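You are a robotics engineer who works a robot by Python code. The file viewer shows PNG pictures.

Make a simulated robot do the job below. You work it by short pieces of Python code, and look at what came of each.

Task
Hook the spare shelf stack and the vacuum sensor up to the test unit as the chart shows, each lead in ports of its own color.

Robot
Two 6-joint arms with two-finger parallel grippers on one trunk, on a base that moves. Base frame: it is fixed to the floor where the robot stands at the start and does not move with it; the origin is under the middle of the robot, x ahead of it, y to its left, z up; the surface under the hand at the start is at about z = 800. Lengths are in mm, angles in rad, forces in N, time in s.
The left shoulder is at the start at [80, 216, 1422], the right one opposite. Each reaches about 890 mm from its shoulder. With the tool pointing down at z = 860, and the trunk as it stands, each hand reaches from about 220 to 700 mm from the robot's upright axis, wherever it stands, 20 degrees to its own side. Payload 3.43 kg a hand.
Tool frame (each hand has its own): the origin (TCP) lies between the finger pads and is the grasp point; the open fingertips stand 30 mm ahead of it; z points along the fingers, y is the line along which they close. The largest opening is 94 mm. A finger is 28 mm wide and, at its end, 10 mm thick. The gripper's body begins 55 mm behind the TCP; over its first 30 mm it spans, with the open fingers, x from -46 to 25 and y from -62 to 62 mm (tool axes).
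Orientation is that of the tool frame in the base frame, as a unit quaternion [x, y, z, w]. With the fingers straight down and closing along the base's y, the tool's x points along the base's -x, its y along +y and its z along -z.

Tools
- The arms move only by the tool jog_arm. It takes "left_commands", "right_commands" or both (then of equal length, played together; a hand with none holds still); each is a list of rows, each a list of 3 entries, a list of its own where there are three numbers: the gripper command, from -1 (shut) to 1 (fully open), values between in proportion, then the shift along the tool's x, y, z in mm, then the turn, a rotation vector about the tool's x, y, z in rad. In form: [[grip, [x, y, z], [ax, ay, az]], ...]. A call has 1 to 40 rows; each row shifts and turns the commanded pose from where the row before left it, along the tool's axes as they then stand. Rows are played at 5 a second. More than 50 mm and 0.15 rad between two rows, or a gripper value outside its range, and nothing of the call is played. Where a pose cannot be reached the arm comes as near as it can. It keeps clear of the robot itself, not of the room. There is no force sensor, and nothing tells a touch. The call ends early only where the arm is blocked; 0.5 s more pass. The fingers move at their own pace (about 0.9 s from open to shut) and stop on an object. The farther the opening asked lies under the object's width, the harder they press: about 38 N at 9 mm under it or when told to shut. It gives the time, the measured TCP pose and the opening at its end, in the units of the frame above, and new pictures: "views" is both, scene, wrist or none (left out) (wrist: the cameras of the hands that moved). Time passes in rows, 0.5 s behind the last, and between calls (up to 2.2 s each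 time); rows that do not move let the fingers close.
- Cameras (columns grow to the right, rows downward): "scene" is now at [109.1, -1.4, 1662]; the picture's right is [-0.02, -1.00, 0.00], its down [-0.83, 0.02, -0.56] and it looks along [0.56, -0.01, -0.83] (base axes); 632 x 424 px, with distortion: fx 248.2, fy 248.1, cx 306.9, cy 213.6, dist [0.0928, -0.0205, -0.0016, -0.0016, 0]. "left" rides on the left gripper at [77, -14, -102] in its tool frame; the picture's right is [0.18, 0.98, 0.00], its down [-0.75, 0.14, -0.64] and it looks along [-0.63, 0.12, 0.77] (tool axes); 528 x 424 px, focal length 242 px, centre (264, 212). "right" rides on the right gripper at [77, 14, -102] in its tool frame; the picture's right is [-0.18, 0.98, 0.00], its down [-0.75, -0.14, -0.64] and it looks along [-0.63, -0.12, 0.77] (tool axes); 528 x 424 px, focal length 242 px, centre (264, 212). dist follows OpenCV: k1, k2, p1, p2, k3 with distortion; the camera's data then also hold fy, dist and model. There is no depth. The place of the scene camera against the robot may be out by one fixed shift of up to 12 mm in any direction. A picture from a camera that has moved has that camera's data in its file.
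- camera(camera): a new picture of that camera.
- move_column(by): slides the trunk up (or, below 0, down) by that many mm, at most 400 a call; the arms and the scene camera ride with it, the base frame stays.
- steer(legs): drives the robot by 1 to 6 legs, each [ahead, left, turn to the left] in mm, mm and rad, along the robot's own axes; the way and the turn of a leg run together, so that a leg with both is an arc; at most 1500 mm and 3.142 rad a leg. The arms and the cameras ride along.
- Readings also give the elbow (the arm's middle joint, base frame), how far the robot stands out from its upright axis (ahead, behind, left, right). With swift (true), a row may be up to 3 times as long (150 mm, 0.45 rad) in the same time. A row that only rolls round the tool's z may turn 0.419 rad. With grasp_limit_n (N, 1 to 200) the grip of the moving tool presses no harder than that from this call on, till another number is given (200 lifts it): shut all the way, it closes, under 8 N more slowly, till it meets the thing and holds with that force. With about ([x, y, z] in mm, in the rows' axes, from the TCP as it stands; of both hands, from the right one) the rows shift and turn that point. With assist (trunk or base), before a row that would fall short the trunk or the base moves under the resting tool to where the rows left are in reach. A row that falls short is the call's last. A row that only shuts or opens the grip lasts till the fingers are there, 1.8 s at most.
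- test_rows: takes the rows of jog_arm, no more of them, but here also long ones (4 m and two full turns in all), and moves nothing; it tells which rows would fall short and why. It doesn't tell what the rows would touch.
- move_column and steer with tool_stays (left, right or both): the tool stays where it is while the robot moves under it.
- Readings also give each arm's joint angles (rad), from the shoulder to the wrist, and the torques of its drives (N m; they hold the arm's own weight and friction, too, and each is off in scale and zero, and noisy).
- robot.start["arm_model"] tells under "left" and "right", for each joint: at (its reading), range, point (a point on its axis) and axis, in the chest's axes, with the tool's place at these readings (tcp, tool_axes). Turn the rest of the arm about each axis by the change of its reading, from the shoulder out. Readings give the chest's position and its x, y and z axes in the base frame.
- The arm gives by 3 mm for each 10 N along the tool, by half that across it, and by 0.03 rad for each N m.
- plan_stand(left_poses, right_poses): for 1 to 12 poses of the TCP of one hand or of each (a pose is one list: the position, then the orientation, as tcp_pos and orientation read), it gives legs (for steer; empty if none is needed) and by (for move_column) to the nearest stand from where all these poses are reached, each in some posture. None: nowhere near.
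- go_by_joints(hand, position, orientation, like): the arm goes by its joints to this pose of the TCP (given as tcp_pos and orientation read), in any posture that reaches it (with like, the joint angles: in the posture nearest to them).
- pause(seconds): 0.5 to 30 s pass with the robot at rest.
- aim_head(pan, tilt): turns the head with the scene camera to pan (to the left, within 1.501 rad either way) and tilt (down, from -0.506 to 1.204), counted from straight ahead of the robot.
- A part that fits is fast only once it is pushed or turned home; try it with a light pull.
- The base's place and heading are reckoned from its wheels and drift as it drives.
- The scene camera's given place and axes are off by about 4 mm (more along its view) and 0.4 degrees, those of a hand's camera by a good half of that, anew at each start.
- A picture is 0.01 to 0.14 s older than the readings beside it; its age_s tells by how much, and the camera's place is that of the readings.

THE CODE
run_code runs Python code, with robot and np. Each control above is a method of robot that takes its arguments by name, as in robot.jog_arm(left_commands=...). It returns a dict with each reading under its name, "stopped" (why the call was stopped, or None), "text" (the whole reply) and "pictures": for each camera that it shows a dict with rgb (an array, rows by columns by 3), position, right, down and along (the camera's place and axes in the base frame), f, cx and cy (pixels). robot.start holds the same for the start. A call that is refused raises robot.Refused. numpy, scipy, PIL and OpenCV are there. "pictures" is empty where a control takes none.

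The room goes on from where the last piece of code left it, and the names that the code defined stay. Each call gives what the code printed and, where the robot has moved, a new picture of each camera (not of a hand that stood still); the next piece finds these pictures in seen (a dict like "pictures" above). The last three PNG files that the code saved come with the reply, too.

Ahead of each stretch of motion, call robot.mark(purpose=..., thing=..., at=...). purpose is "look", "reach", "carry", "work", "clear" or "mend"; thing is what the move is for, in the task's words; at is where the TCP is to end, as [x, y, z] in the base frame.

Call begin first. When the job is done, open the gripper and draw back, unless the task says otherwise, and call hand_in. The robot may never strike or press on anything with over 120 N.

Request:
begin()

```text
The code runs in /workdir/runs/start0.
time_s: 0.0
left_tcp_pos: [488.8, 526.4, 999.9]
left_orientation: [0.0, 1.0, 0.0, 0.0]
left_width: 94.0
left_joint angles: [0.649, 0.497, 0.0, 1.454, 0.0, -1.951, -0.649]
left_joint torques: [0.01, 18.04, -0.32, 5.53, -0.06, 0.12, 0.05]
left_elbow: [242.7, 340.2, 1124.1]
right_tcp_pos: [536.9, -348.7, 998.2]
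right_orientation: [0.001, 1.0, -0.002, 0.002]
right_width: 93.9
right_joint angles: [0.284, 0.391, 0.0, 1.621, 0.0, -2.011, -0.284]
right_joint torques: [-0.03, 20.95, 0.11, 5.98, 0.02, -0.04, -0.07]
right_elbow: [244.9, -264.8, 1099.1]
trunk travel left (down, up): [-754.0, 86.0]
robot x, y, heading: [0.6, -2.7, -0.006]
stands out: [586.0, 332.0, 589.0, 411.0]
chest position: [0.2, -0.7, 1421.9]
chest axes: [[1.0, 0.0, -0.0002], [0.0, 1.0, 0.0], [0.0002, 0.0, 1.0]]
head pan, tilt: [-0.019, 0.974]
at 0 s; pictures: scene, right, left
```

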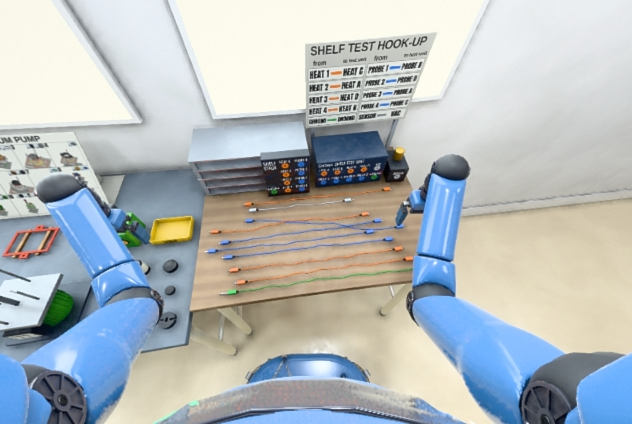

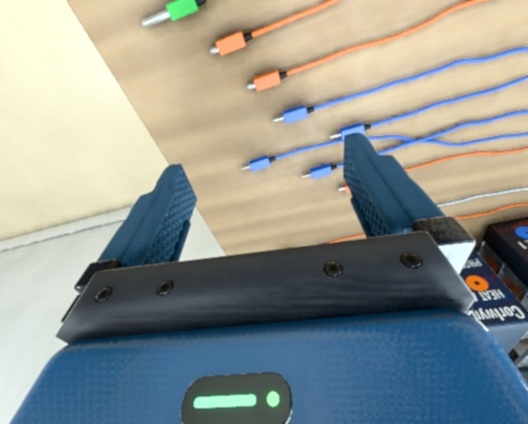

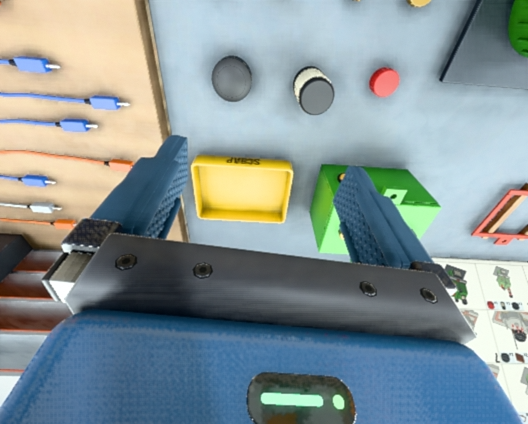

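```python
from PIL import Image
import cv2, json
print(robot.start.keys())
s=robot.start['pictures']['scene']
for k,v in s.items():
    if k!='rgb': print(k,v)
def crop(rgb,x0,y0,x1,y1,k,name):
    im=Image.fromarray(rgb).crop((x0,y0,x1,y1)).resize(((x1-x0)*k,(y1-y0)*k),Image.LANCZOS); im.save(name)
crop(s['rgb'],290,20,450,140,7,'a.png')
crop(s['rgb'],240,125,420,210,7,'b.png')
crop(s['rgb'],180,170,440,320,5,'c.png')
print(robot.start['arm_model'])
print(robot.start['text'])
```

```text
dict_keys(['stopped', 'text', 'time_s', 'left_tcp_pos', 'left_orientation', 'left_width', 'left_joint angles', 'left_joint torques', 'left_elbow', 'right_tcp_pos', 'right_orientation', 'right_width', 'right_joint angles', 'right_joint torques', 'right_elbow', 'trunk travel left (down, up)', 'robot x, y, heading', 'stands out', 'chest position', 'chest axes', 'head pan, tilt', 'pictures', 'arm_model'])
position [ 1.091e+02 -1.400e+00  1.662e+03]
right [-0.0194 -0.9998  0.    ]
down [-0.8266  0.016  -0.5626]
along [ 0.5625 -0.011  -0.8267]
f 248.2
cx 306.9
cy 213.6
fy 248.1
dist [ 0.0928 -0.0205 -0.0016 -0.0016  0.    ]
model radial
age_s 0.035
{'left': {'at': [0.64996, 0.4969, 0.0, 1.45438, 0.0, -1.95128, -0.64996], 'range': [[-1.8675, 1.8675], [-1.15192, 2.16421], [0.0, 0.0], [0.03491, 2.56563], [-2.86234, 2.86234], [-2.00713, 2.00713], [-3.00197, 3.00197]], 'point': [[79.6, 215.6, 102.1], [79.6, 215.6, 0.2], [120.9, 246.9, -95.3], [243.2, 339.8, -300.7], [329.2, 405.2, -297.3], [488.8, 526.6, -217.1], [488.8, 526.6, -287.1]], 'axis': [[-0.0002, 0.0, 1.0], [0.6052, -0.7961, 0.0001], [0.0, 0.0, 0.0], [0.6052, -0.7961, 0.0001], [-0.7391, -0.5619, -0.3715], [0.6052, -0.7961, 0.0001], [-0.0002, 0.0, 1.0]], 'slides': [False, False, False, False, False, False, False], 'tcp': [488.8, 526.6, -422.1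], 'tool_axes': [[-1.0, 0.0, -0.0002], [0.0, 1.0, 0.0], [0.0002, 0.0, -1.0]]}, 'right': {'at': [0.28414, 0.3913, 0.0, 1.62176, 0.0, -2.00992, -0.28397], 'range': [[-1.8675, 1.8675], [-1.15192, 2.16421], [0.0, 0.0], [0.03491, 2.56563], [-2.86234, 2.86234], [-2.00713, 2.00713], [-3.00197, 3.00197]], 'point': [[79.6, -215.7, 102.1], [79.6, -215.7, 0.2], [119.5, -227.3, -100.3], [245.2, -264.0, -320.7], [348.6, -294.2, -310.6], [535.9, -348.9, -218.1], [536.1, -349.0, -288.1]], 'axis': [[0.0002, 0.0, -1.0], [-0.2803, -0.9599, -0.0001], [0.0, 0.0, 0.0], [-0.2803, -0.9599, -0.0001], [0.8674, -0.2533, 0.4282], [-0.2803, -0.9599, 0.0], [0.0032, -0.0009, -1.0]], 'slides': [False, False, False, False, False, False, False], 'tcp': [536.6, -349.1, -423.1], 'tool_axes': [[-1.0, 0.0001, -0.0032], [0.0001, 1.0, -0.0009], [0.0032, -0.0009, -1.0]]}}
time_s: 0.0
left_tcp_pos: [488.8, 526.4, 999.9]
left_orientation: [0.0, 1.0, 0.0, 0.0]
left_width: 94.0
left_joint angles: [0.649, 0.497, 0.0, 1.454, 0.0, -1.951, -0.649]
left_joint torques: [0.01, 18.04, -0.32, 5.53, -0.06, 0.12, 0.05]
left_elbow: [242.7, 340.2, 1124.1]
right_tcp_pos: [536.9, -348.7, 998.2]
right_orientation: [0.001, 1.0, -0.002, 0.002]
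right_width: 93.9
right_joint angles: [0.284, 0.391, 0.0, 1.621, 0.0, -2.011, -0.284]
right_joint torques: [-0.03, 20.95, 0.11, 5.98, 0.02, -0.04, -0.07]
right_elbow: [244.9, -264.8, 1099.1]
trunk travel left (down, up): [-754.0, 86.0]
robot x, y, heading: [0.6, -2.7, -0.006]
stands out: [586.0, 332.0, 589.0, 411.0]
chest position: [0.2, -0.7, 1421.9]
chest axes: [[1.0, 0.0, -0.0002], [0.0, 1.0, 0.0], [0.0002, 0.0, 1.0]]
head pan, tilt: [-0.019, 0.974]
at 0 s; pictures: a.png, b.png, c.png
```

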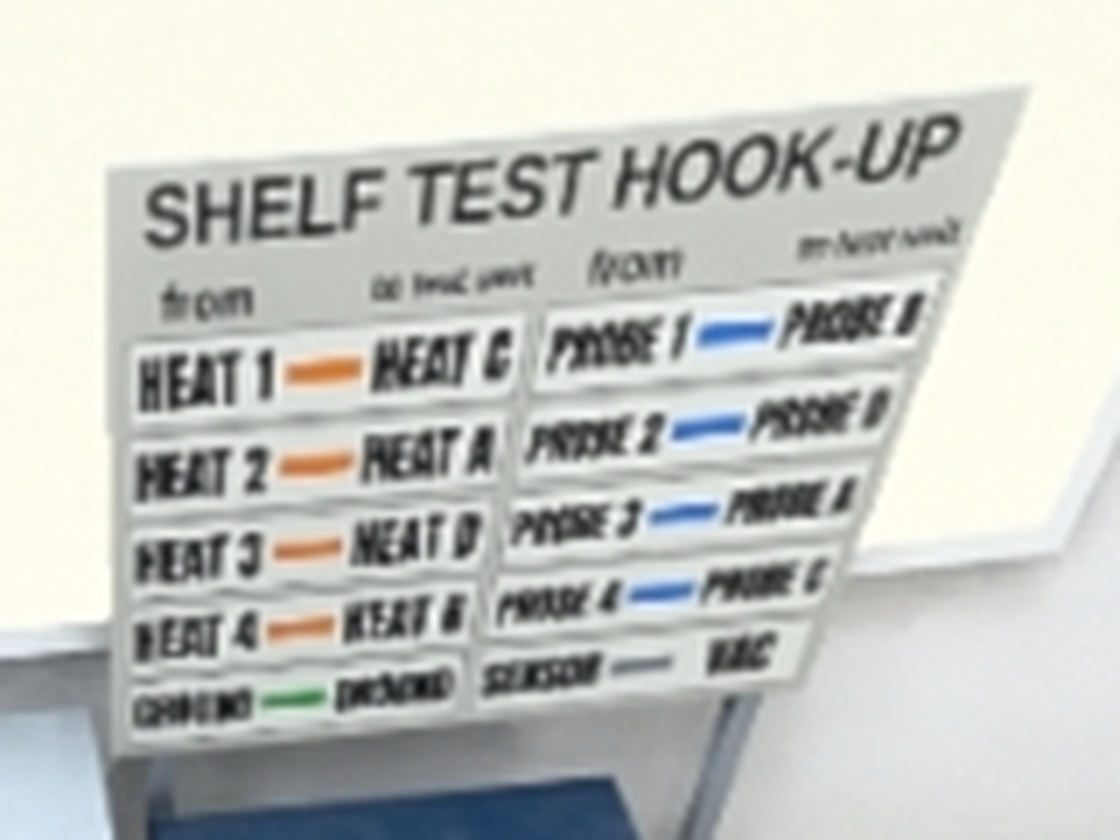

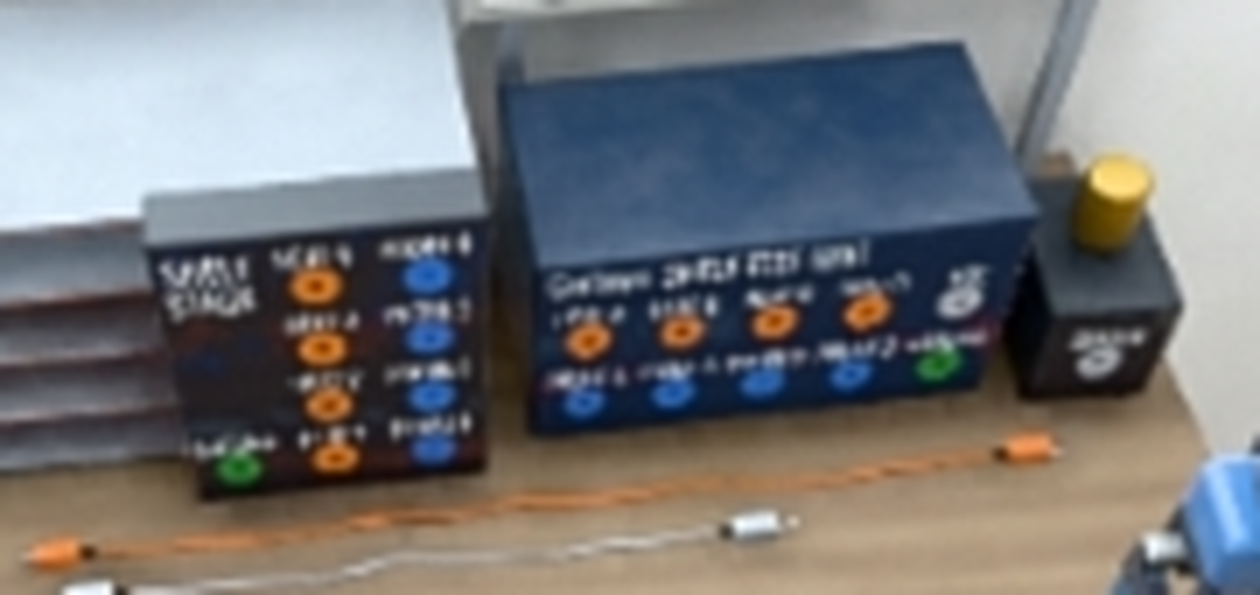

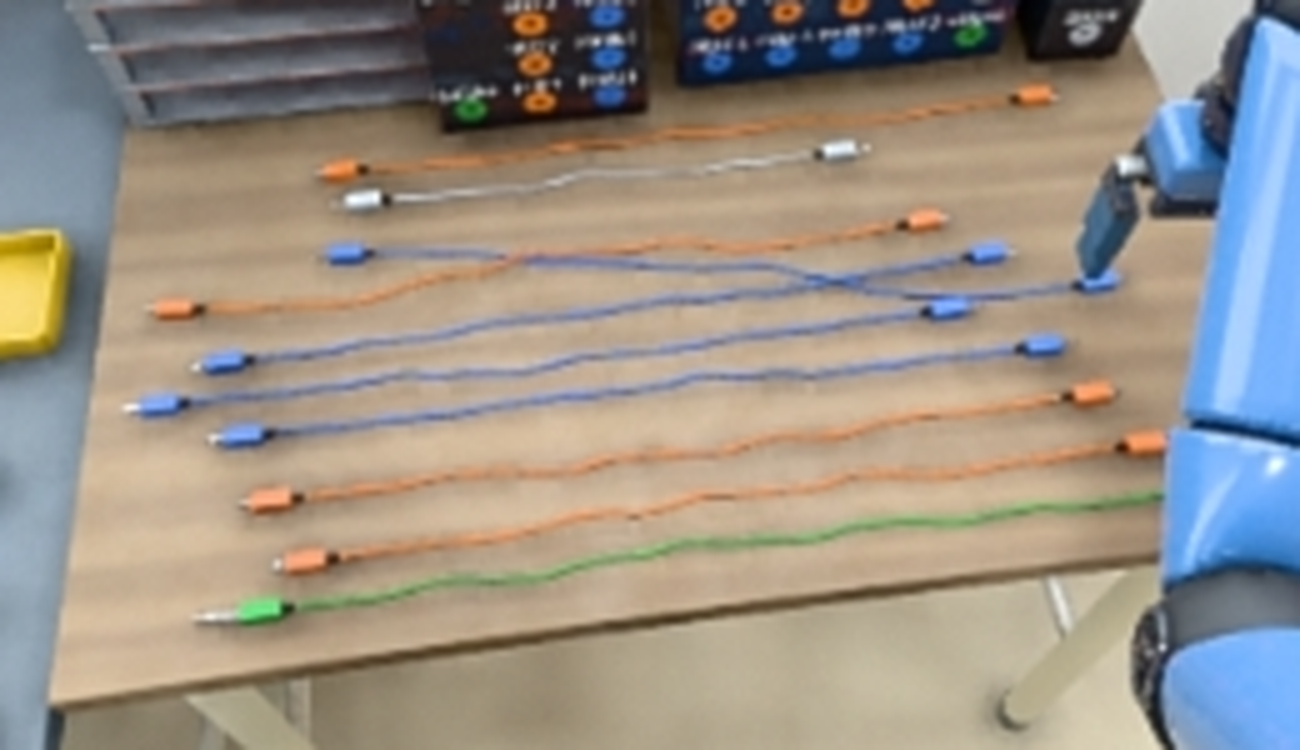

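```python
from scipy.spatial.transform import Rotation as Rot
np.set_printoptions(precision=1,suppress=True,linewidth=160)
def camK(c):
    fy=c.get('fy',c['f'])
    K=np.array([[c['f'],0,c['cx']],[0,fy,c['cy']],[0,0,1.]])
    d=np.array(c['dist'],float) if c.get('dist') is not None else np.zeros(5)
    return K,d
def camR(c): return np.array([c['right'],c['down'],c['along']],float).T
def ray(c,u,v):
    K,d=camK(c)
    p=cv2.undistortPointsIter(np.array([[[u,v]]],float),K,d,None,None,(3,50,1e-9))[0,0]
    r=camR(c)@np.array([p[0],p[1],1]); return np.array(c['position'],float),r/np.linalg.norm(r)
def onz(c,u,v,z):
    o,r=ray(c,u,v); return o+r*(z-o[2])/r[2]
def onplane(c,u,v,p,n):
    o,r=ray(c,u,v); return o+r*np.dot(np.array(p)-o,n)/np.dot(r,n)
def proj(c,P):
    K,d=camK(c); P=np.atleast_2d(np.array(P,float))
    q=(P-np.array(c['position']))@camR(c)
    uv,_=cv2.projectPoints(q,np.zeros(3),np.zeros(3),K,d); return uv[:,0,:]
def tri(obs):
    A=np.zeros((3,3));b=np.zeros(3)
    for c,u,v in obs:
        o,r=ray(c,u,v);M=np.eye(3)-np.outer(r,r);A+=M;b+=M@o
    return np.linalg.solve(A,b)
S0=robot.start['pictures']['scene'];L0=robot.start['pictures']['left'];R0=robot.start['pictures']['right']
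for c in (L0,R0): print({k:v for k,v in c.items() if k!='rgb'})
def cc(x,y): return 180+x/5-.5,170+y/5-.5
def cb(x,y): return 240+x/7-.5,125+y/7-.5
for n,p in dict(tabFL=cc(52,708),tabFR=cc(1160,560),tabBL=cc(130,125),stackBL=cb(200,500),stackBR=cb(487,470),unitBL=cb(530,437),unitBR=cb(980,390),senBL=cb(1022,398),senBR=cb(1140,393)).items():
    print(n,onz(S0,*p,800))
pl=dict(o1=[(340,171),(1033,96)],w=[(363,201),(838,151)],b1=[(345,253),(1097,283)],o2=[(173,309),(923,220)],b2=[(224,362),(988,253)],b3=[(160,405),(948,308)],b4=[(242,435),(1043,347)],o3=[(270,500),(1090,393)],o4=[(306,561),(1145,443)],g=[(261,611)])
for n,ps in pl.items():
    print(n,[onz(S0,*cc(*p),808) for p in ps])
print(onz(R0,183,8,808),onz(R0,231,43,808),onz(R0,265,80,808),onz(R0,295,115,808),onz(R0,260,164,808))
print(onz(L0,30,65,808),onz(L0,105,103,808),onz(L0,75,126,808),onz(L0,35,180,808))
```

```text
{'position': array([ 411.4,  512.1, 1100.8]), 'right': array([-0.2,  1. ,  0. ]), 'down': array([0.8, 0.1, 0.6]), 'along': array([ 0.6,  0.1, -0.8]), 'f': 241.9, 'cx': 264.0, 'cy': 212.0, 'age_s': 0.027}
{'position': array([ 459.4, -332.7, 1099.7]), 'right': array([ 0.2,  1. , -0. ]), 'down': array([ 0.8, -0.1,  0.6]), 'along': array([ 0.6, -0.1, -0.8]), 'f': 241.9, 'cx': 264.0, 'cy': 212.0, 'age_s': 0.022}
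tabFL [320.7 372.6 800. ]
tabFR [ 401.9 -372.   800. ]
tabBL [804.5 426.6 800. ]
stackBL [792.9 156.  800. ]
stackBR [814.  -24.9 800. ]
unitBL [840.9 -53.3 800. ]
unitBR [ 873.9 -349.1  800. ]
senBL [ 866.3 -374.8  800. ]
senBR [ 868.2 -450.9  800. ]
o1 [array([745.9, 238.6, 808. ]), array([ 816.4, -365.7,  808. ])]
w [array([714.3, 216.1, 808. ]), array([ 759.3, -187.7,  808. ])]
b1 [array([662.7, 225.2, 808. ]), array([ 622.6, -378. ,  808. ])]
o2 [array([613.1, 352.2, 808. ]), array([ 686., -250.,  808.])]
b2 [array([565.3, 305.1, 808. ]), array([ 652.5, -297.5,  808. ])]
b3 [array([530.4, 345.7, 808. ]), array([ 601.6, -257. ,  808. ])]
b4 [array([504.4, 281.7, 808. ]), array([ 565.8, -323.9,  808. ])]
o3 [array([453.6, 253.7, 808. ]), array([ 526.3, -350.6,  808. ])]
o4 [array([408.6, 222.2, 808. ]), array([ 485.6, -380.8,  808. ])]
g [array([375.3, 247.4, 808. ])]
[ 445.  -406.4  808. ] [ 478.8 -370.1  808. ] [ 517.4 -342.9  808. ] [ 560.2 -314.9  808. ] [ 616. -368.  808.]
[500.5 279.6 808. ] [526.1 348.  808. ] [560.9 305.9 808. ] [654.4 226.  808. ]
at 0 s; pictures: none, as the robot has not moved
```

```python
np.set_printoptions(precision=3,suppress=True,linewidth=160)
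for c in (L0,R0): print({k:v for k,v in c.items() if k!='rgb'})
crop(R0['rgb'],120,0,400,200,5,'a.png')
crop(R0['rgb'],60,110,500,320,3,'b.png')
crop(L0['rgb'],0,40,220,290,5,'c.png')
print(onz(S0,305,352,200),onz(S0,305,352,300),onz(S0,305,352,400))
help(robot.jog_arm)
print([m for m in dir(robot) if not m.startswith('_')])
```

```text
{'position': array([ 411.4,  512.1, 1100.8]), 'right': array([-0.183,  0.983,  0.   ]), 'down': array([0.753, 0.14 , 0.643]), 'along': array([ 0.632,  0.118, -0.766]), 'f': 241.9, 'cx': 264.0, 'cy': 212.0, 'age_s': 0.027}
{'position': array([ 459.4, -332.7, 1099.7]), 'right': array([ 0.185,  0.983, -0.001]), 'down': array([ 0.753, -0.141,  0.643]), 'along': array([ 0.632, -0.12 , -0.766]), 'f': 241.9, 'cx': 264.0, 'cy': 212.0, 'age_s': 0.022}
[253.533   4.705 200.   ] [243.654   4.287 300.   ] [233.775   3.869 400.   ]
Help on function call in module __main__:

call(**given)

['Refused', 'start']
at 0 s; pictures: a.png, b.png, c.png
```

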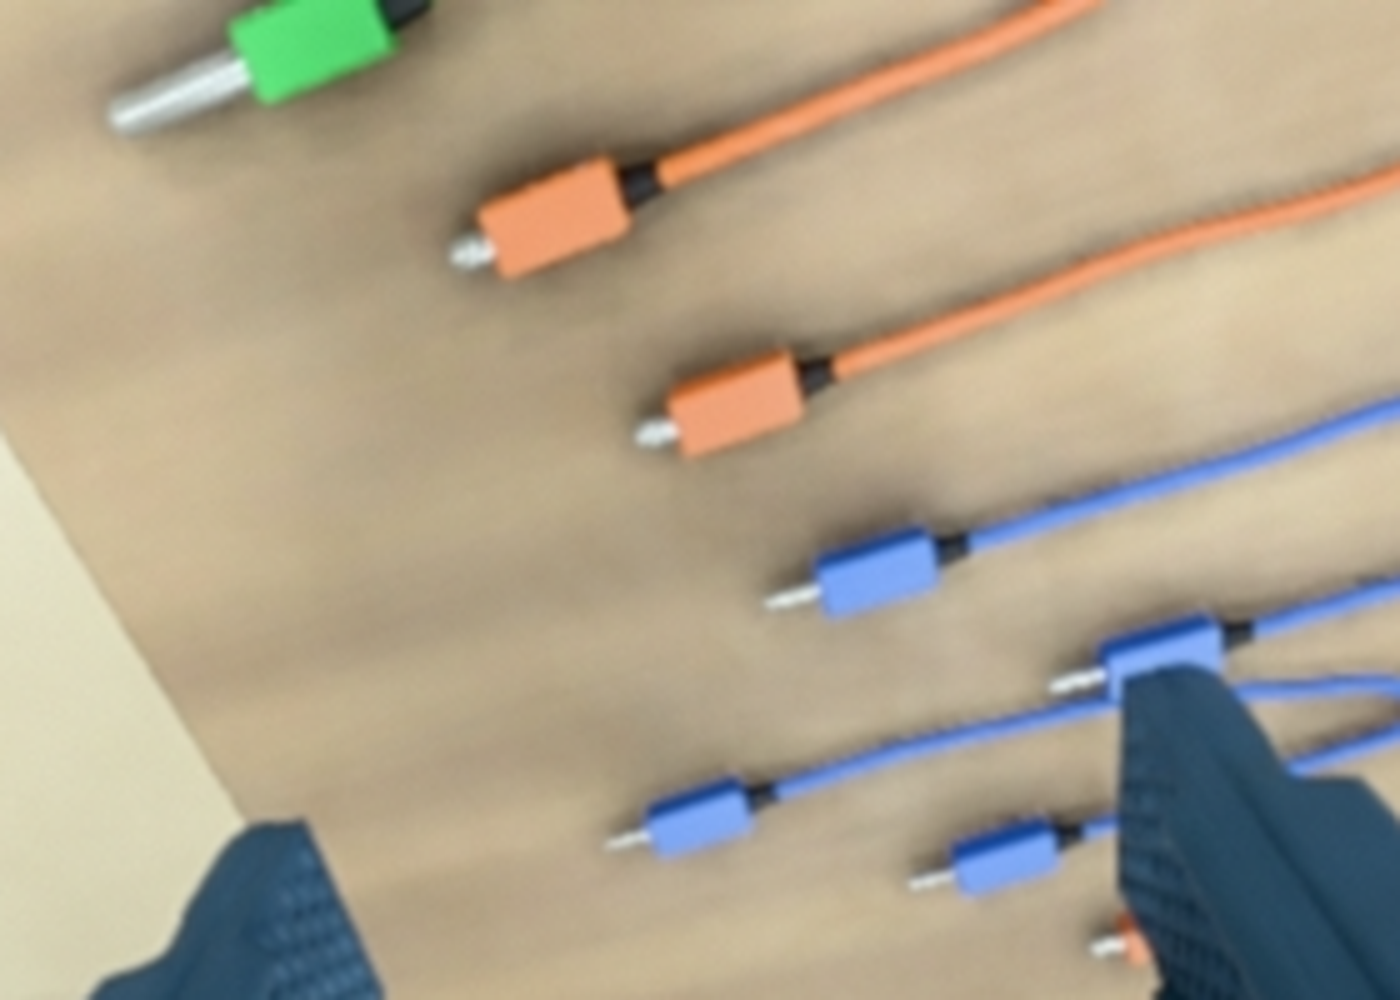

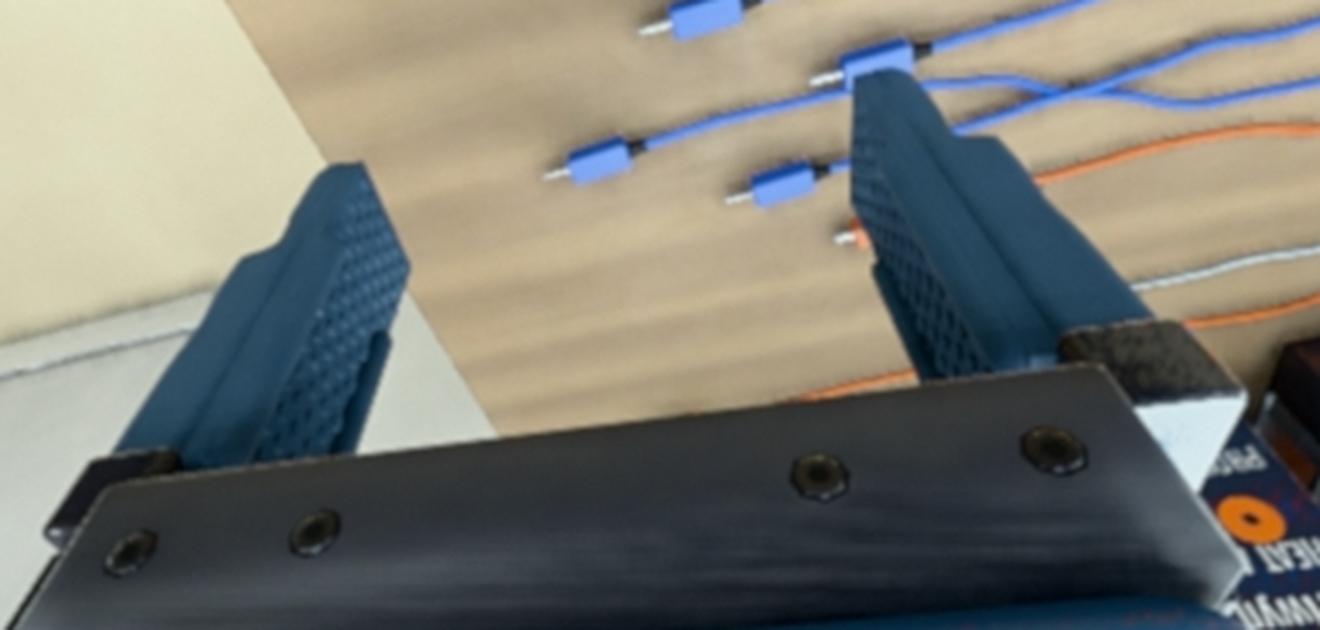

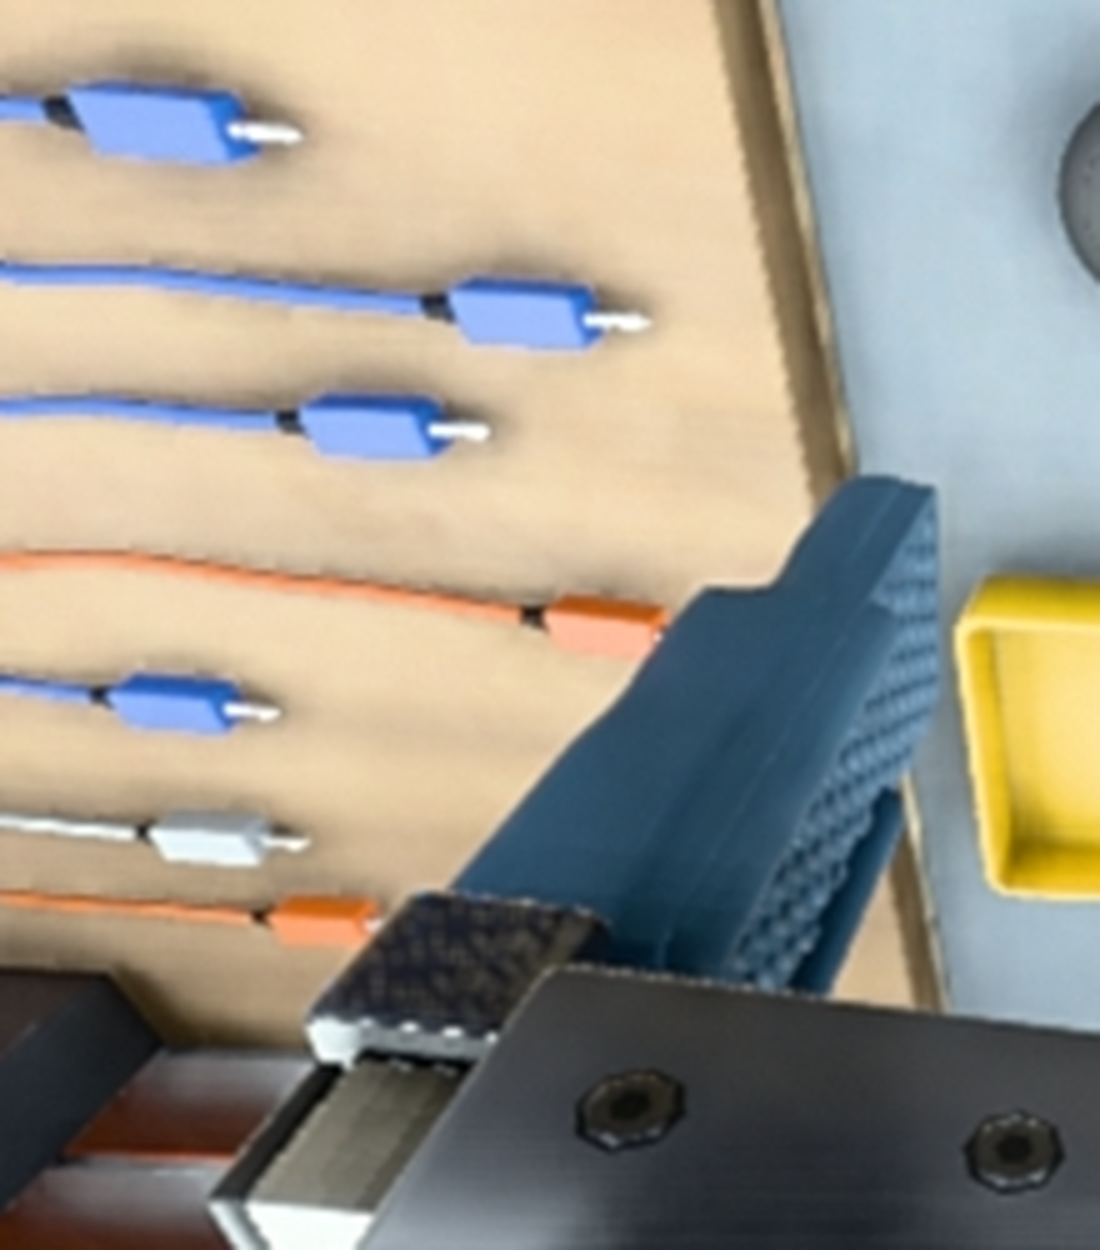

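```python
def pose(r,h): return np.array(r[h+'_tcp_pos'],float),Rot.from_quat(r[h+'_orientation']).as_matrix()
def toolcam(c,p,R):
    d=dict(c); d['position']=R.T@(np.array(c['position'])-p)
    for k in('right','down','along'): d[k]=R.T@np.array(c[k])
    return d
np.set_printoptions(precision=1,suppress=True,linewidth=160)
TR=toolcam(R0,*pose(robot.start,'right'));TL=toolcam(L0,*pose(robot.start,'left'))
print(TR['position'],TL['position'])
f=lambda x,y:(60+x/3-.5,110+y/3-.5)
for p in [(360,163),(410,268),(385,330),(335,225),(255,460),(330,455)]: print('R left finger',p,onplane(TR,*f(*p),[0,-47,0],[0,1,0]))
for p in [(853,78),(850,205),(875,262),(868,125),(990,370),(925,378)]: print('R right finger',p,onplane(TR,*f(*p),[0,47,0],[0,1,0]))
f=lambda x,y:(x/5-.5,40+y/5-.5)
for p in [(935,487),(940,715),(900,785),(870,598),(735,970),(795,985)]: print('L left finger',p,onplane(TL,*f(*p),[0,-47,0],[0,1,0]))
f=lambda x,y:(120+x/5-.5,y/5-.5)
for n,ps in dict(o=[(478,210),(508,280),(630,225),(607,157),(450,258),(665,175)],b=[(818,575),(830,617),(940,585),(930,535),(763,605),(970,545)],g=[(232,25),(265,103),(398,48),(110,120),(250,70)]).items():
    P=np.array([onz(R0,*f(*p),812) for p in ps]); print(n,P.tolist())
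```

```text
[  77.1   15.4 -101.9] [  77.4  -14.3 -100.9]
R left finger (360, 163) [ 17.  -47.   28.1]
R left finger (410, 268) [-10.2 -47.   29. ]
R left finger (385, 330) [ -9.4 -47.    7.1]
R left finger (335, 225) [ 15.2 -47.    8.4]
R left finger (255, 460) [  8.1 -47.  -39. ]
R left finger (330, 455) [ -6.9 -47.  -26.3]
R right finger (853, 78) [21.1 47.  18.8]
R right finger (850, 205) [-4.6 47.  18.6]
R right finger (875, 262) [-5.4 47.   1.1]
R right finger (868, 125) [17.2 47.   8.8]
R right finger (990, 370) [ 12.  47. -43.]
R right finger (925, 378) [ -7.1  47.  -25.8]
L left finger (935, 487) [ 15.3 -47.   30.2]
L left finger (940, 715) [-15.7 -47.   30.4]
L left finger (900, 785) [-12.9 -47.   11.5]
L left finger (870, 598) [ 14.9 -47.    4.7]
L left finger (735, 970) [  3.2 -47.  -34.2]
L left finger (795, 985) [ -9.4 -47.  -23.7]
o [[474.5105848019725, -384.50828391984436, 812.0], [486.70925576921456, -382.1847784281751, 812.0], [482.34324885904766, -355.91289432021176, 812.0], [471.1052203204379, -357.7281749196757, 812.0], [481.0051840473485, -392.44918981915754, 812.0], [475.8592513603269, -347.45092445845376, 812.0]]
b [[555.6993423053419, -328.66673747064914, 812.0], [565.8683112960168, -327.1801231478708, 812.0], [563.2019661112938, -301.00954494911076, 812.0], [551.5908715042312, -302.4504207952855, 812.0], [560.155113179536, -342.3395017357952, 812.0], [555.4659932194179, -293.6373653044292, 812.0]]
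g [[440.02050419857835, -419.621566011611, 812.0], [451.4777241739489, -418.442504465038, 812.0], [448.5899729895632, -391.2721158798589, 812.0], [448.44283952442765, -448.1330779821631, 812.0], [446.50548838582796, -419.1384038718053, 812.0]]
at 0 s; pictures: none, as the robot has not moved
```

```python
from scipy.optimize import least_squares
AM=robot.start['arm_model']
def fk(h,q,pts=False):
    m=AM[h];R=np.eye(3);t=np.zeros(3);P=[]
    for i in range(7):
        a=np.array(m['axis'][i]);p=np.array(m['point'][i]);P.append(R@p+t)
        if i==2: continue
        Ri=Rot.from_rotvec(a/np.linalg.norm(a)*(q[i]-m['at'][i])).as_matrix()
        t=R@(p-Ri@p)+t;R=R@Ri
    o=(R@np.array(m['tcp'])+t,R@np.array(m['tool_axes']).T)
    return o+(np.array(P),) if pts else o
IDX=[0,1,3,4,5,6]
def ik(h,p,R,q0=None):
    m=AM[h];rg=np.array(m['range'])[IDX]
    q0=np.array(m['at'] if q0 is None else q0,float)
    def f(x):
        q=np.zeros(7);q[IDX]=x;pp,RR=fk(h,q)
        return np.r_[pp-p,200*Rot.from_matrix(RR@R.T).as_rotvec()]
    s=least_squares(f,np.clip(q0[IDX],rg[:,0]+1e-3,rg[:,1]-1e-3),bounds=(rg[:,0],rg[:,1]),xtol=1e-5,ftol=1e-6,max_nfev=40)
    q=np.zeros(7);q[IDX]=s.x
    return q,np.linalg.norm(s.fun),np.min(np.minimum(s.x-rg[:,0],rg[:,1]-s.x))
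def Rz(a): return Rot.from_euler('z',a).as_matrix()
def toolR(yaw,th,roll=0):
    # plug axis at heading yaw, fingers th below it, camera behind
    z=np.array([np.cos(th),0,-np.sin(th)]);y=np.array([0,1.,0]);x=np.cross(y,z)
    return Rz(yaw)@Rot.from_euler('x',roll).as_matrix()@np.array([x,y,z]).T
d=np.radians
PL={n:[onz(S0,*cc(*p),806) for p in ps] for n,ps in pl.items()};PL['g'].append(np.array([445,-406,806.]))
yawT=d(6.3);nT=Rz(yawT)@[1,0,0]
sp=onz(S0,*cb(487,470),800);up=onz(S0,*cb(530,437),800);se=onz(S0,*cb(1022,398),800)
PT={}
for n,p in dict(sG=(238,468),H1=(335,457),H2=(329,404),H3=(322,348),H4=(316,286),P1=(432,448),P2=(431,395),P3=(430,337),P4=(429,275)).items(): PT[n]=onplane(S0,*cb(*p),sp,nT)
for n,p in dict(HA=(589,341),HB=(681,331),HC=(774,321),HD=(866,311),VAC=(960,301),PA=(583,402),PB=(672,392),PC=(761,383),PD=(850,374),uG=(937,364)).items(): PT[n]=onplane(S0,*cb(*p),up,nT)
PT['SEN']=onplane(S0,*cb(1097,362),se,nT)
for n in PT: print(n,PT[n])
print('left table',onz(S0,190,345,800))
def tcp_for(pc,yaw,th):
    R=toolR(yaw,th); A=pc-Rz(yaw)@[9,0,4.5]; return A-R@[14,0,30],R
th=d(48)
T=[]
for n,(a,b) in PL.items():
    T.append(('left',n,)+tcp_for(a,yawT+np.pi/2,th));T.append(('right',n,)+tcp_for(b,yawT-np.pi/2,th))
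for n in ['sG','H4','P1','P4','VAC']: T.append(('left',n)+tcp_for(PT[n]-13*nT,yawT,th))
for n in ['PA','HA','uG','VAC','SEN']: T.append(('right',n)+tcp_for(PT[n]-13*nT,yawT,th))
def teststand(bx,by,hd,cz,verbose=False):
    bad=[]
    for h,n,p,R in T:
        q,e,mg=ik(h,Rz(-hd)@(p-[bx,by,cz]),Rz(-hd)@R)
        if verbose: print(h,n,np.round(q,2).tolist(),round(e,1),round(mg,2),fk(h,q,True)[2][3]+[0,0,cz])
        if e>1 or mg<0.05: bad.append((h[0],n,round(e)))
    return bad
for bx in (50,110,170):
    for cz in (1420,1330,1250):
        print(bx,cz,teststand(bx,-60,yawT,cz))
```

```text
sG [797.  129.6 826.1]
H1 [803.6  69.9 827.6]
H2 [803.5  70.2 876.7]
H3 [803.5  70.8 924.8]
H4 [803.5  70.6 973.5]
P1 [810.2   9.7 827. ]
P2 [810.3   9.4 876. ]
P3 [810.3   8.9 925.5]
P4 [810.4   8.5 974.1]
HA [844.6 -87.  884. ]
HB [ 850.8 -143.2  884.8]
HC [ 857.1 -200.4  885.3]
HD [ 863.4 -257.   885.8]
VAC [ 869.8 -315.   886.1]
PA [844.5 -86.3 828.9]
PB [ 850.8 -143.1  829.9]
PC [ 857.1 -200.3  829.8]
PD [ 863.5 -257.6  829.6]
uG [ 869.6 -313.6  830.4]
SEN [ 870.8 -415.6  827.7]
left table [224.5 346.7 800. ]
50 1420 [('l', 'o1', 80), ('r', 'o1', 75), ('l', 'w', 62), ('r', 'w', 62), ('l', 'b1', 31), ('r', 'o2', 9), ('l', 'P1', 14), ('l', 'VAC', 149), ('r', 'PA', 1), ('r', 'uG', 4), ('r', 'SEN', 23)]
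50 1330 [('l', 'o1', 46), ('r', 'o1', 38), ('l', 'w', 28), ('r', 'w', 27), ('l', 'o4', 0), ('l', 'VAC', 115)]
50 1250 [('l', 'o1', 21), ('r', 'o1', 13), ('l', 'w', 3), ('r', 'w', 3), ('r', 'b3', 0), ('l', 'b4', 0), ('l', 'o3', 10), ('l', 'o4', 27), ('l', 'g', 20), ('l', 'VAC', 93)]
110 1420 [('l', 'o1', 44), ('r', 'o1', 37), ('l', 'w', 27), ('r', 'w', 29), ('l', 'VAC', 111)]
110 1330 [('l', 'o1', 8), ('l', 'o4', 0), ('l', 'VAC', 78)]
110 1250 [('r', 'b3', 10), ('l', 'b4', 2), ('r', 'b4', 0), ('l', 'o3', 16), ('r', 'o3', 0), ('l', 'o4', 33), ('l', 'g', 23), ('l', 'VAC', 56)]
170 1420 [('l', 'o1', 9), ('r', 'o1', 2), ('l', 'VAC', 76)]
170 1330 [('l', 'o4', 5), ('l', 'g', 0), ('l', 'VAC', 43)]
170 1250 [('r', 'w', 0), ('l', 'b1', 2), ('r', 'o2', 5), ('l', 'b2', 0), ('r', 'b2', 0), ('r', 'b3', 23), ('l', 'b4', 5), ('r', 'b4', 5), ('l', 'o3', 19), ('r', 'o3', 0), ('l', 'o4', 37), ('l', 'g', 24), ('l', 'VAC', 22)]
at 0 s; pictures: none, as the robot has not moved
```

```python
print('feet',onz(S0,382,312,0),onz(S0,231,351,0),onz(S0,245,332,0),onz(S0,248,380,250),onz(S0,368,376,250))
crop(S0['rgb'],140,270,460,424,4,'a.png')
for bx in (150,190,230):
  for by in (-110,-170):
    for cz in (1440,1390,1340):
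        print(bx,by,cz,teststand(bx,by,yawT,cz))
```

```text
feet [ 482.  -481.4    0. ] [291.4 430.6   0. ] [385.9 364.3   0. ] [147.2 268.1 250. ] [ 150.5 -287.1  250. ]
150 -110 1440 [('l', 'o1', 27), ('r', 'o1', 26), ('l', 'w', 10), ('r', 'w', 30), ('l', 'VAC', 70)]
150 -110 1390 [('l', 'o1', 5), ('r', 'o1', 4), ('r', 'w', 9), ('l', 'VAC', 49)]
150 -110 1340 [('r', 'b3', 0), ('l', 'VAC', 31)]
150 -170 1440 [('l', 'o1', 28), ('r', 'o1', 34), ('l', 'w', 9), ('r', 'w', 48), ('l', 'VAC', 42)]
150 -170 1390 [('l', 'o1', 5), ('r', 'o1', 12), ('r', 'w', 27), ('l', 'VAC', 20)]
150 -170 1340 [('r', 'w', 8), ('r', 'b3', 2), ('r', 'b4', 0), ('r', 'o3', 0), ('r', 'o4', 0), ('r', 'g', 0), ('l', 'VAC', 2)]
190 -110 1440 [('l', 'o1', 5), ('r', 'o1', 4), ('r', 'w', 11), ('l', 'VAC', 48)]
190 -110 1390 [('l', 'VAC', 27)]
190 -110 1340 [('r', 'b3', 2), ('l', 'VAC', 9)]
190 -170 1440 [('l', 'o1', 5), ('r', 'o1', 13), ('r', 'w', 30), ('l', 'VAC', 19)]
190 -170 1390 [('r', 'w', 8)]
190 -170 1340 [('r', 'b2', 0), ('r', 'b3', 15), ('r', 'b4', 9), ('r', 'o3', 9), ('r', 'o4', 6), ('r', 'g', 4)]
230 -110 1440 [('l', 'VAC', 27)]
230 -110 1390 [('l', 'VAC', 6)]
230 -110 1340 [('r', 'o2', 0), ('r', 'b3', 12), ('r', 'b4', 0), ('r', 'o3', 0)]
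230 -170 1440 [('r', 'w', 13)]
230 -170 1390 [('r', 'b3', 0), ('r', 'b4', 0), ('r', 'o3', 0), ('r', 'o4', 0), ('r', 'g', 0)]
230 -170 1340 [('r', 'o2', 2), ('r', 'b2', 4), ('r', 'b3', 27), ('r', 'b4', 19), ('r', 'o3', 18), ('r', 'o4', 15), ('r', 'g', 14)]
at 0 s; pictures: a.png
```

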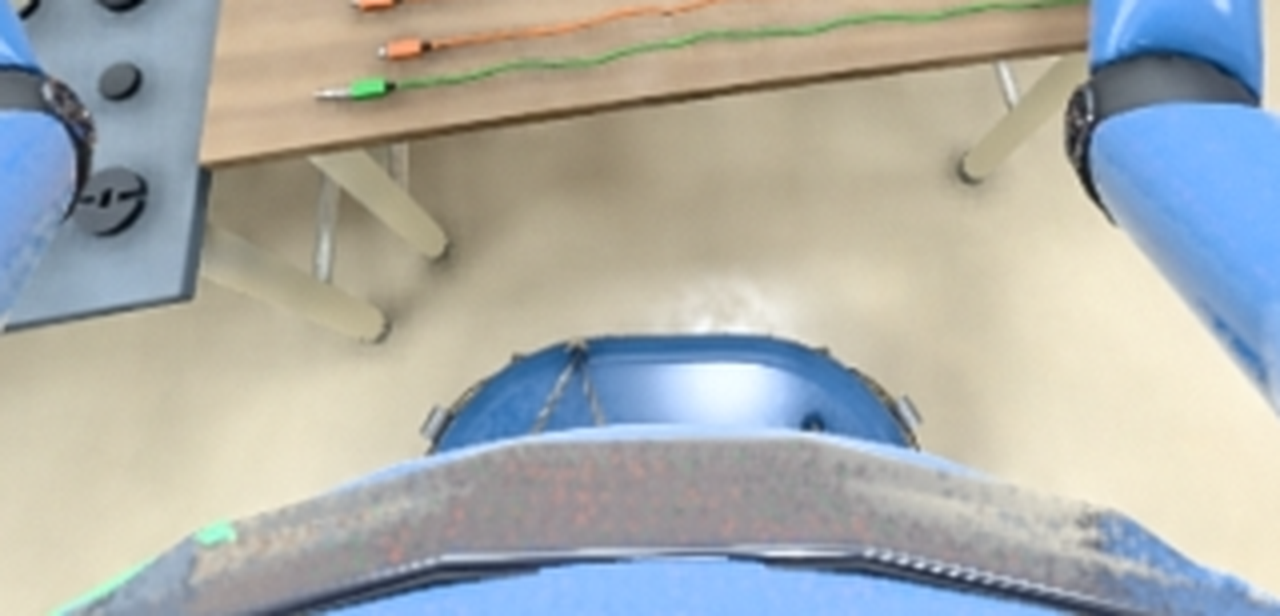

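```python
T=[t for t in T if not(t[0]=='left' and t[1]=='VAC')]
T.append(('right','wL')+tcp_for(np.array([745,-60,806.]),yawT+np.pi/2,th))
print(teststand(195,-100,yawT,1385,True))
for p in [(92,273),(62,337),(428,232),(475,305)]: print(onplane(TR,*p,[25,0,0],[1,0,0]))
for p in [(110,234),(65,300),(437,273),(475,338),(75,314),(455,345)]: print(onplane(TL,*p,[25,0,0],[1,0,0]))
```

```text
left o1 [-0.19, 0.52, 0.0, 0.83, -0.72, -1.53, 1.85] 0.0 0.48 [ 289.2  176.2 1089.8]
right o1 [-0.07, 0.51, 0.0, 0.86, -0.74, -1.47, 1.76] 0.0 0.54 [ 287.5 -200.1 1086.4]
left w [-0.24, 0.41, 0.0, 1.02, -0.71, -1.62, 1.84] 0.0 0.39 [ 251.7  174.1 1066.8]
right w [-0.44, 0.56, 0.0, 0.77, -0.65, -1.67, 2.06] 0.0 0.34 [ 281.5 -121.  1097.1]
left b1 [-0.23, 0.23, 0.0, 1.28, -0.71, -1.68, 1.78] 0.0 0.33 [ 195.4  188.3 1040.8]
right b1 [-0.15, -0.1, 0.0, 1.67, -0.73, -1.67, 1.68] 0.0 0.33 [  81.3 -215.4 1020.9]
left o2 [0.08, 0.1, 0.0, 1.46, -0.73, -1.5, 1.52] 0.0 0.51 [ 150.7  221.5 1027.9]
right o2 [-0.4, 0.21, 0.0, 1.31, -0.68, -1.8, 1.91] 0.0 0.21 [ 182.9 -171.6 1038.6]
left b2 [-0.03, -0.06, 0.0, 1.63, -0.73, -1.59, 1.59] 0.0 0.42 [  96.   215.1 1021.2]
right b2 [-0.34, 0.06, 0.0, 1.5, -0.7, -1.79, 1.83] 0.0 0.22 [ 134.9 -196.3 1025.6]
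left b3 [0.12, -0.13, 0.0, 1.71, -0.73, -1.5, 1.48] 0.0 0.51 [  67.8  214.1 1021.1]
right b3 [-0.5, -0.01, 0.0, 1.58, -0.67, -1.9, 1.96] 0.0 0.11 [ 109.9 -199.  1022.5]
left b4 [-0.09, -0.23, 0.0, 1.79, -0.73, -1.63, 1.64] 0.0 0.38 [  34.4  219.8 1023.7]
right b4 [-0.38, -0.19, 0.0, 1.76, -0.7, -1.83, 1.86] 0.0 0.18 [  50.5 -227.5 1022.2]
left o3 [-0.22, -0.36, 0.0, 1.9, -0.72, -1.69, 1.76] 0.0 0.32 [ -12.1  235.7 1033.2]
right o3 [-0.36, -0.32, 0.0, 1.87, -0.7, -1.8, 1.86] 0.0 0.21 [   6.8 -243.5 1029.3]
left o4 [-0.41, -0.47, 0.0, 1.97, -0.68, -1.79, 1.93] 0.0 0.22 [ -39.2  267.8 1044.8]
right o4 [-0.32, -0.45, 0.0, 1.96, -0.7, -1.73, 1.86] 0.0 0.27 [ -39.6 -255.3 1043.2]
left g [-0.32, -0.57, 0.0, 2.02, -0.69, -1.69, 1.89] 0.0 0.32 [ -77.3  267.  1060.4]
right g [-0.29, -0.58, 0.0, 2.03, -0.7, -1.66, 1.87] 0.0 0.34 [ -82.7 -263.7 1062.6]
left sG [-0.14, 0.06, 0.0, 1.56, -0.12, -0.9, 0.18] 0.0 1.01 [ 138.9  207.1 1025.8]
left H4 [-0.29, 0.16, 0.0, 1.91, -0.2, -1.36, 0.26] 0.0 0.64 [ 170.8  188.1 1033.5]
left P1 [-0.43, 0.16, 0.0, 1.44, -0.35, -0.95, 0.54] 0.0 1.06 [ 165.8  175.6 1033.5]
left P4 [-0.44, 0.22, 0.0, 1.83, -0.29, -1.38, 0.39] 0.0 0.63 [ 184.1  166.7 1039.6]
right PA [-0.38, 0.21, 0.0, 1.39, -0.31, -0.92, 0.48] 0.0 1.09 [ 182.3 -175.  1038. ]
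right HA [-0.38, 0.2, 0.0, 1.56, -0.28, -1.09, 0.42] 0.0 0.92 [ 181.8 -175.4 1037.8]
right uG [0.18, 0.14, 0.0, 1.48, 0.15, -0.9, -0.22] 0.0 1.08 [ 164.1 -230.6 1031.1]
right VAC [0.18, 0.14, 0.0, 1.65, 0.14, -1.07, -0.2] 0.0 0.91 [ 165.4 -231.2 1031.5]
right SEN [0.42, 0.2, 0.0, 1.4, 0.34, -0.93, -0.53] 0.0 1.07 [ 177.1 -258.8 1036.8]
right wL [-0.08, 0.36, 0.0, 1.1, 0.74, -1.43, -1.59] 0.0 0.58 [ 240.9 -202.2 1058.8]
[]
[ 25.  -48.8 -55.9]
[ 25.  -45.3 -75.4]
[ 25.   49.9 -56.2]
[ 25.   48.7 -76.7]
[ 25.  -46.1 -55.6]
[ 25.  -46.  -74.5]
[ 25.   50.6 -55.2]
[ 25.   49.2 -74.8]
[ 25.  -42.7 -77.2]
[ 25.   42.1 -77. ]
at 0 s; pictures: none, as the robot has not moved
```

```python
x0,y0,h0=robot.start['robot x, y, heading']
dth=yawT-h0
v=Rz(-(h0+dth/2))@[195-x0,-100-y0,0]
robot.mark(purpose='reach',thing='the leads and ports on the table',at=[770,-385,960])
r=robot.steer(legs=[[float(v[0]),float(v[1]),float(dth)]])
print(r['text']); S1=r['pictures']['scene']
r=robot.move_column(by=-37)
print(r['text'])
```

```text
time_s: 2.6
left_tcp_pos: [620.7, 486.4, 999.9]
left_orientation: [-0.059, 0.998, 0.0, 0.0]
left_width: 94.0
left_joint angles: [0.649, 0.497, 0.0, 1.454, 0.0, -1.951, -0.649]
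left_joint torques: [-0.09, 17.75, -0.22, 5.7, 0.02, 0.16, 0.05]
left_elbow: [400.7, 273.7, 1120.0]
right_tcp_pos: [773.0, -376.3, 999.7]
right_orientation: [-0.059, 0.998, -0.001, 0.003]
right_width: 93.9
right_joint angles: [0.284, 0.391, 0.0, 1.621, 0.0, -2.011, -0.284]
right_joint torques: [0.04, 20.39, 0.05, 6.09, 0.0, 0.08, -0.07]
right_elbow: [473.9, -328.0, 1100.6]
trunk travel left (down, up): [-754.0, 86.0]
robot x, y, heading: [201.1, -97.7, 0.114]
stands out: [584.0, 381.0, 589.0, 410.0]
chest position: [196.9, -93.2, 1421.4]
chest axes: [[0.9929, 0.1188, 0.001], [-0.1188, 0.9929, -0.0007], [-0.0011, 0.0006, 1.0]]
head pan, tilt: [-0.019, 0.972]
time_s: 3.7
left_tcp_pos: [621.1, 485.3, 962.9]
left_orientation: [-0.059, 0.998, 0.0, 0.0]
left_width: 94.0
left_joint angles: [0.649, 0.497, 0.0, 1.45, 0.0, -1.948, -0.649]
left_joint torques: [-0.07, 17.72, -0.19, 5.4, -0.05, 0.23, 0.04]
left_elbow: [403.0, 272.2, 1086.4]
right_tcp_pos: [772.4, -378.0, 962.6]
right_orientation: [-0.059, 0.998, -0.001, 0.003]
right_width: 93.9
right_joint angles: [0.284, 0.389, 0.0, 1.621, 0.0, -2.007, -0.284]
right_joint torques: [0.03, 20.32, 0.14, 5.75, 0.0, 0.09, -0.07]
right_elbow: [475.0, -328.1, 1064.2]
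trunk travel left (down, up): [-717.0, 123.0]
robot x, y, heading: [201.3, -97.8, 0.114]
stands out: [585.0, 381.0, 589.0, 411.0]
chest position: [198.9, -95.3, 1386.7]
chest axes: [[0.9929, 0.1186, 0.0002], [-0.1186, 0.9929, 0.0001], [-0.0002, -0.0001, 1.0]]
head pan, tilt: [-0.019, 0.974]
at 4 s; pictures: scene, right, left
```

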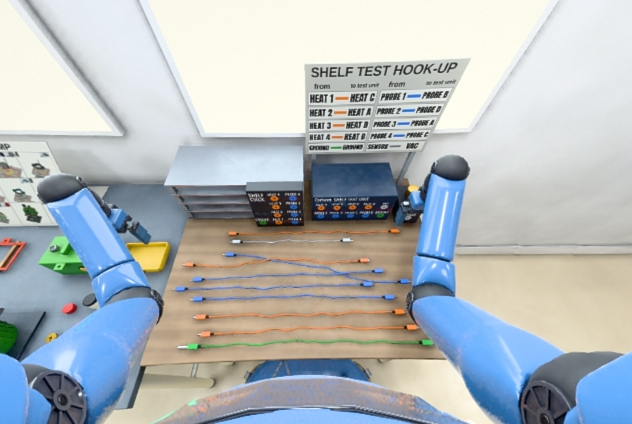

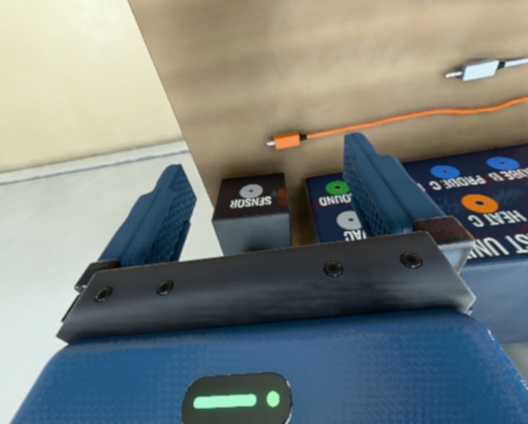

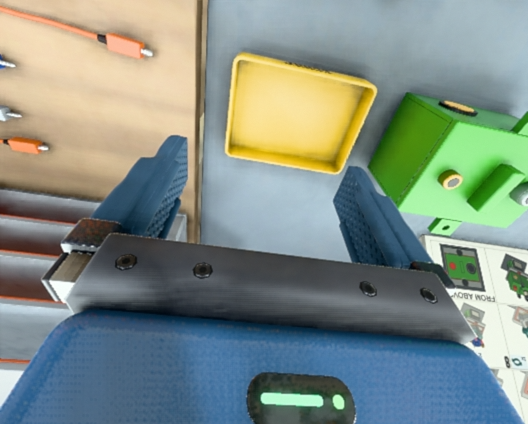

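```python
S2=seen['scene'];R2=seen['right'];L2=seen['left']
crop(S2['rgb'],300,50,475,160,7,'a.png')
crop(S2['rgb'],240,170,420,250,7,'b.png')
crop(S2['rgb'],165,220,445,360,5,'c.png')
print({k:v for k,v in S2.items() if k!='rgb'})
print(R2['position'],L2['position'])
r0=robot.camera(camera='right');print(r0['text'])
```

```text
{'position': array([ 306.7,  -83.5, 1626.5]), 'right': array([ 0.1, -1. , -0. ]), 'down': array([-0.8, -0.1, -0.6]), 'along': array([ 0.6,  0.1, -0.8]), 'f': 248.2, 'cx': 306.9, 'cy': 213.6, 'fy': 248.1, 'dist': array([ 0.1, -0. , -0. , -0. ,  0. ]), 'model': 'radial', 'age_s': 0.04}
[ 693.9 -371.5 1064.5] [ 548.4  463.5 1064.3]
taken
at 4 s; pictures: a.png, b.png, c.png
```

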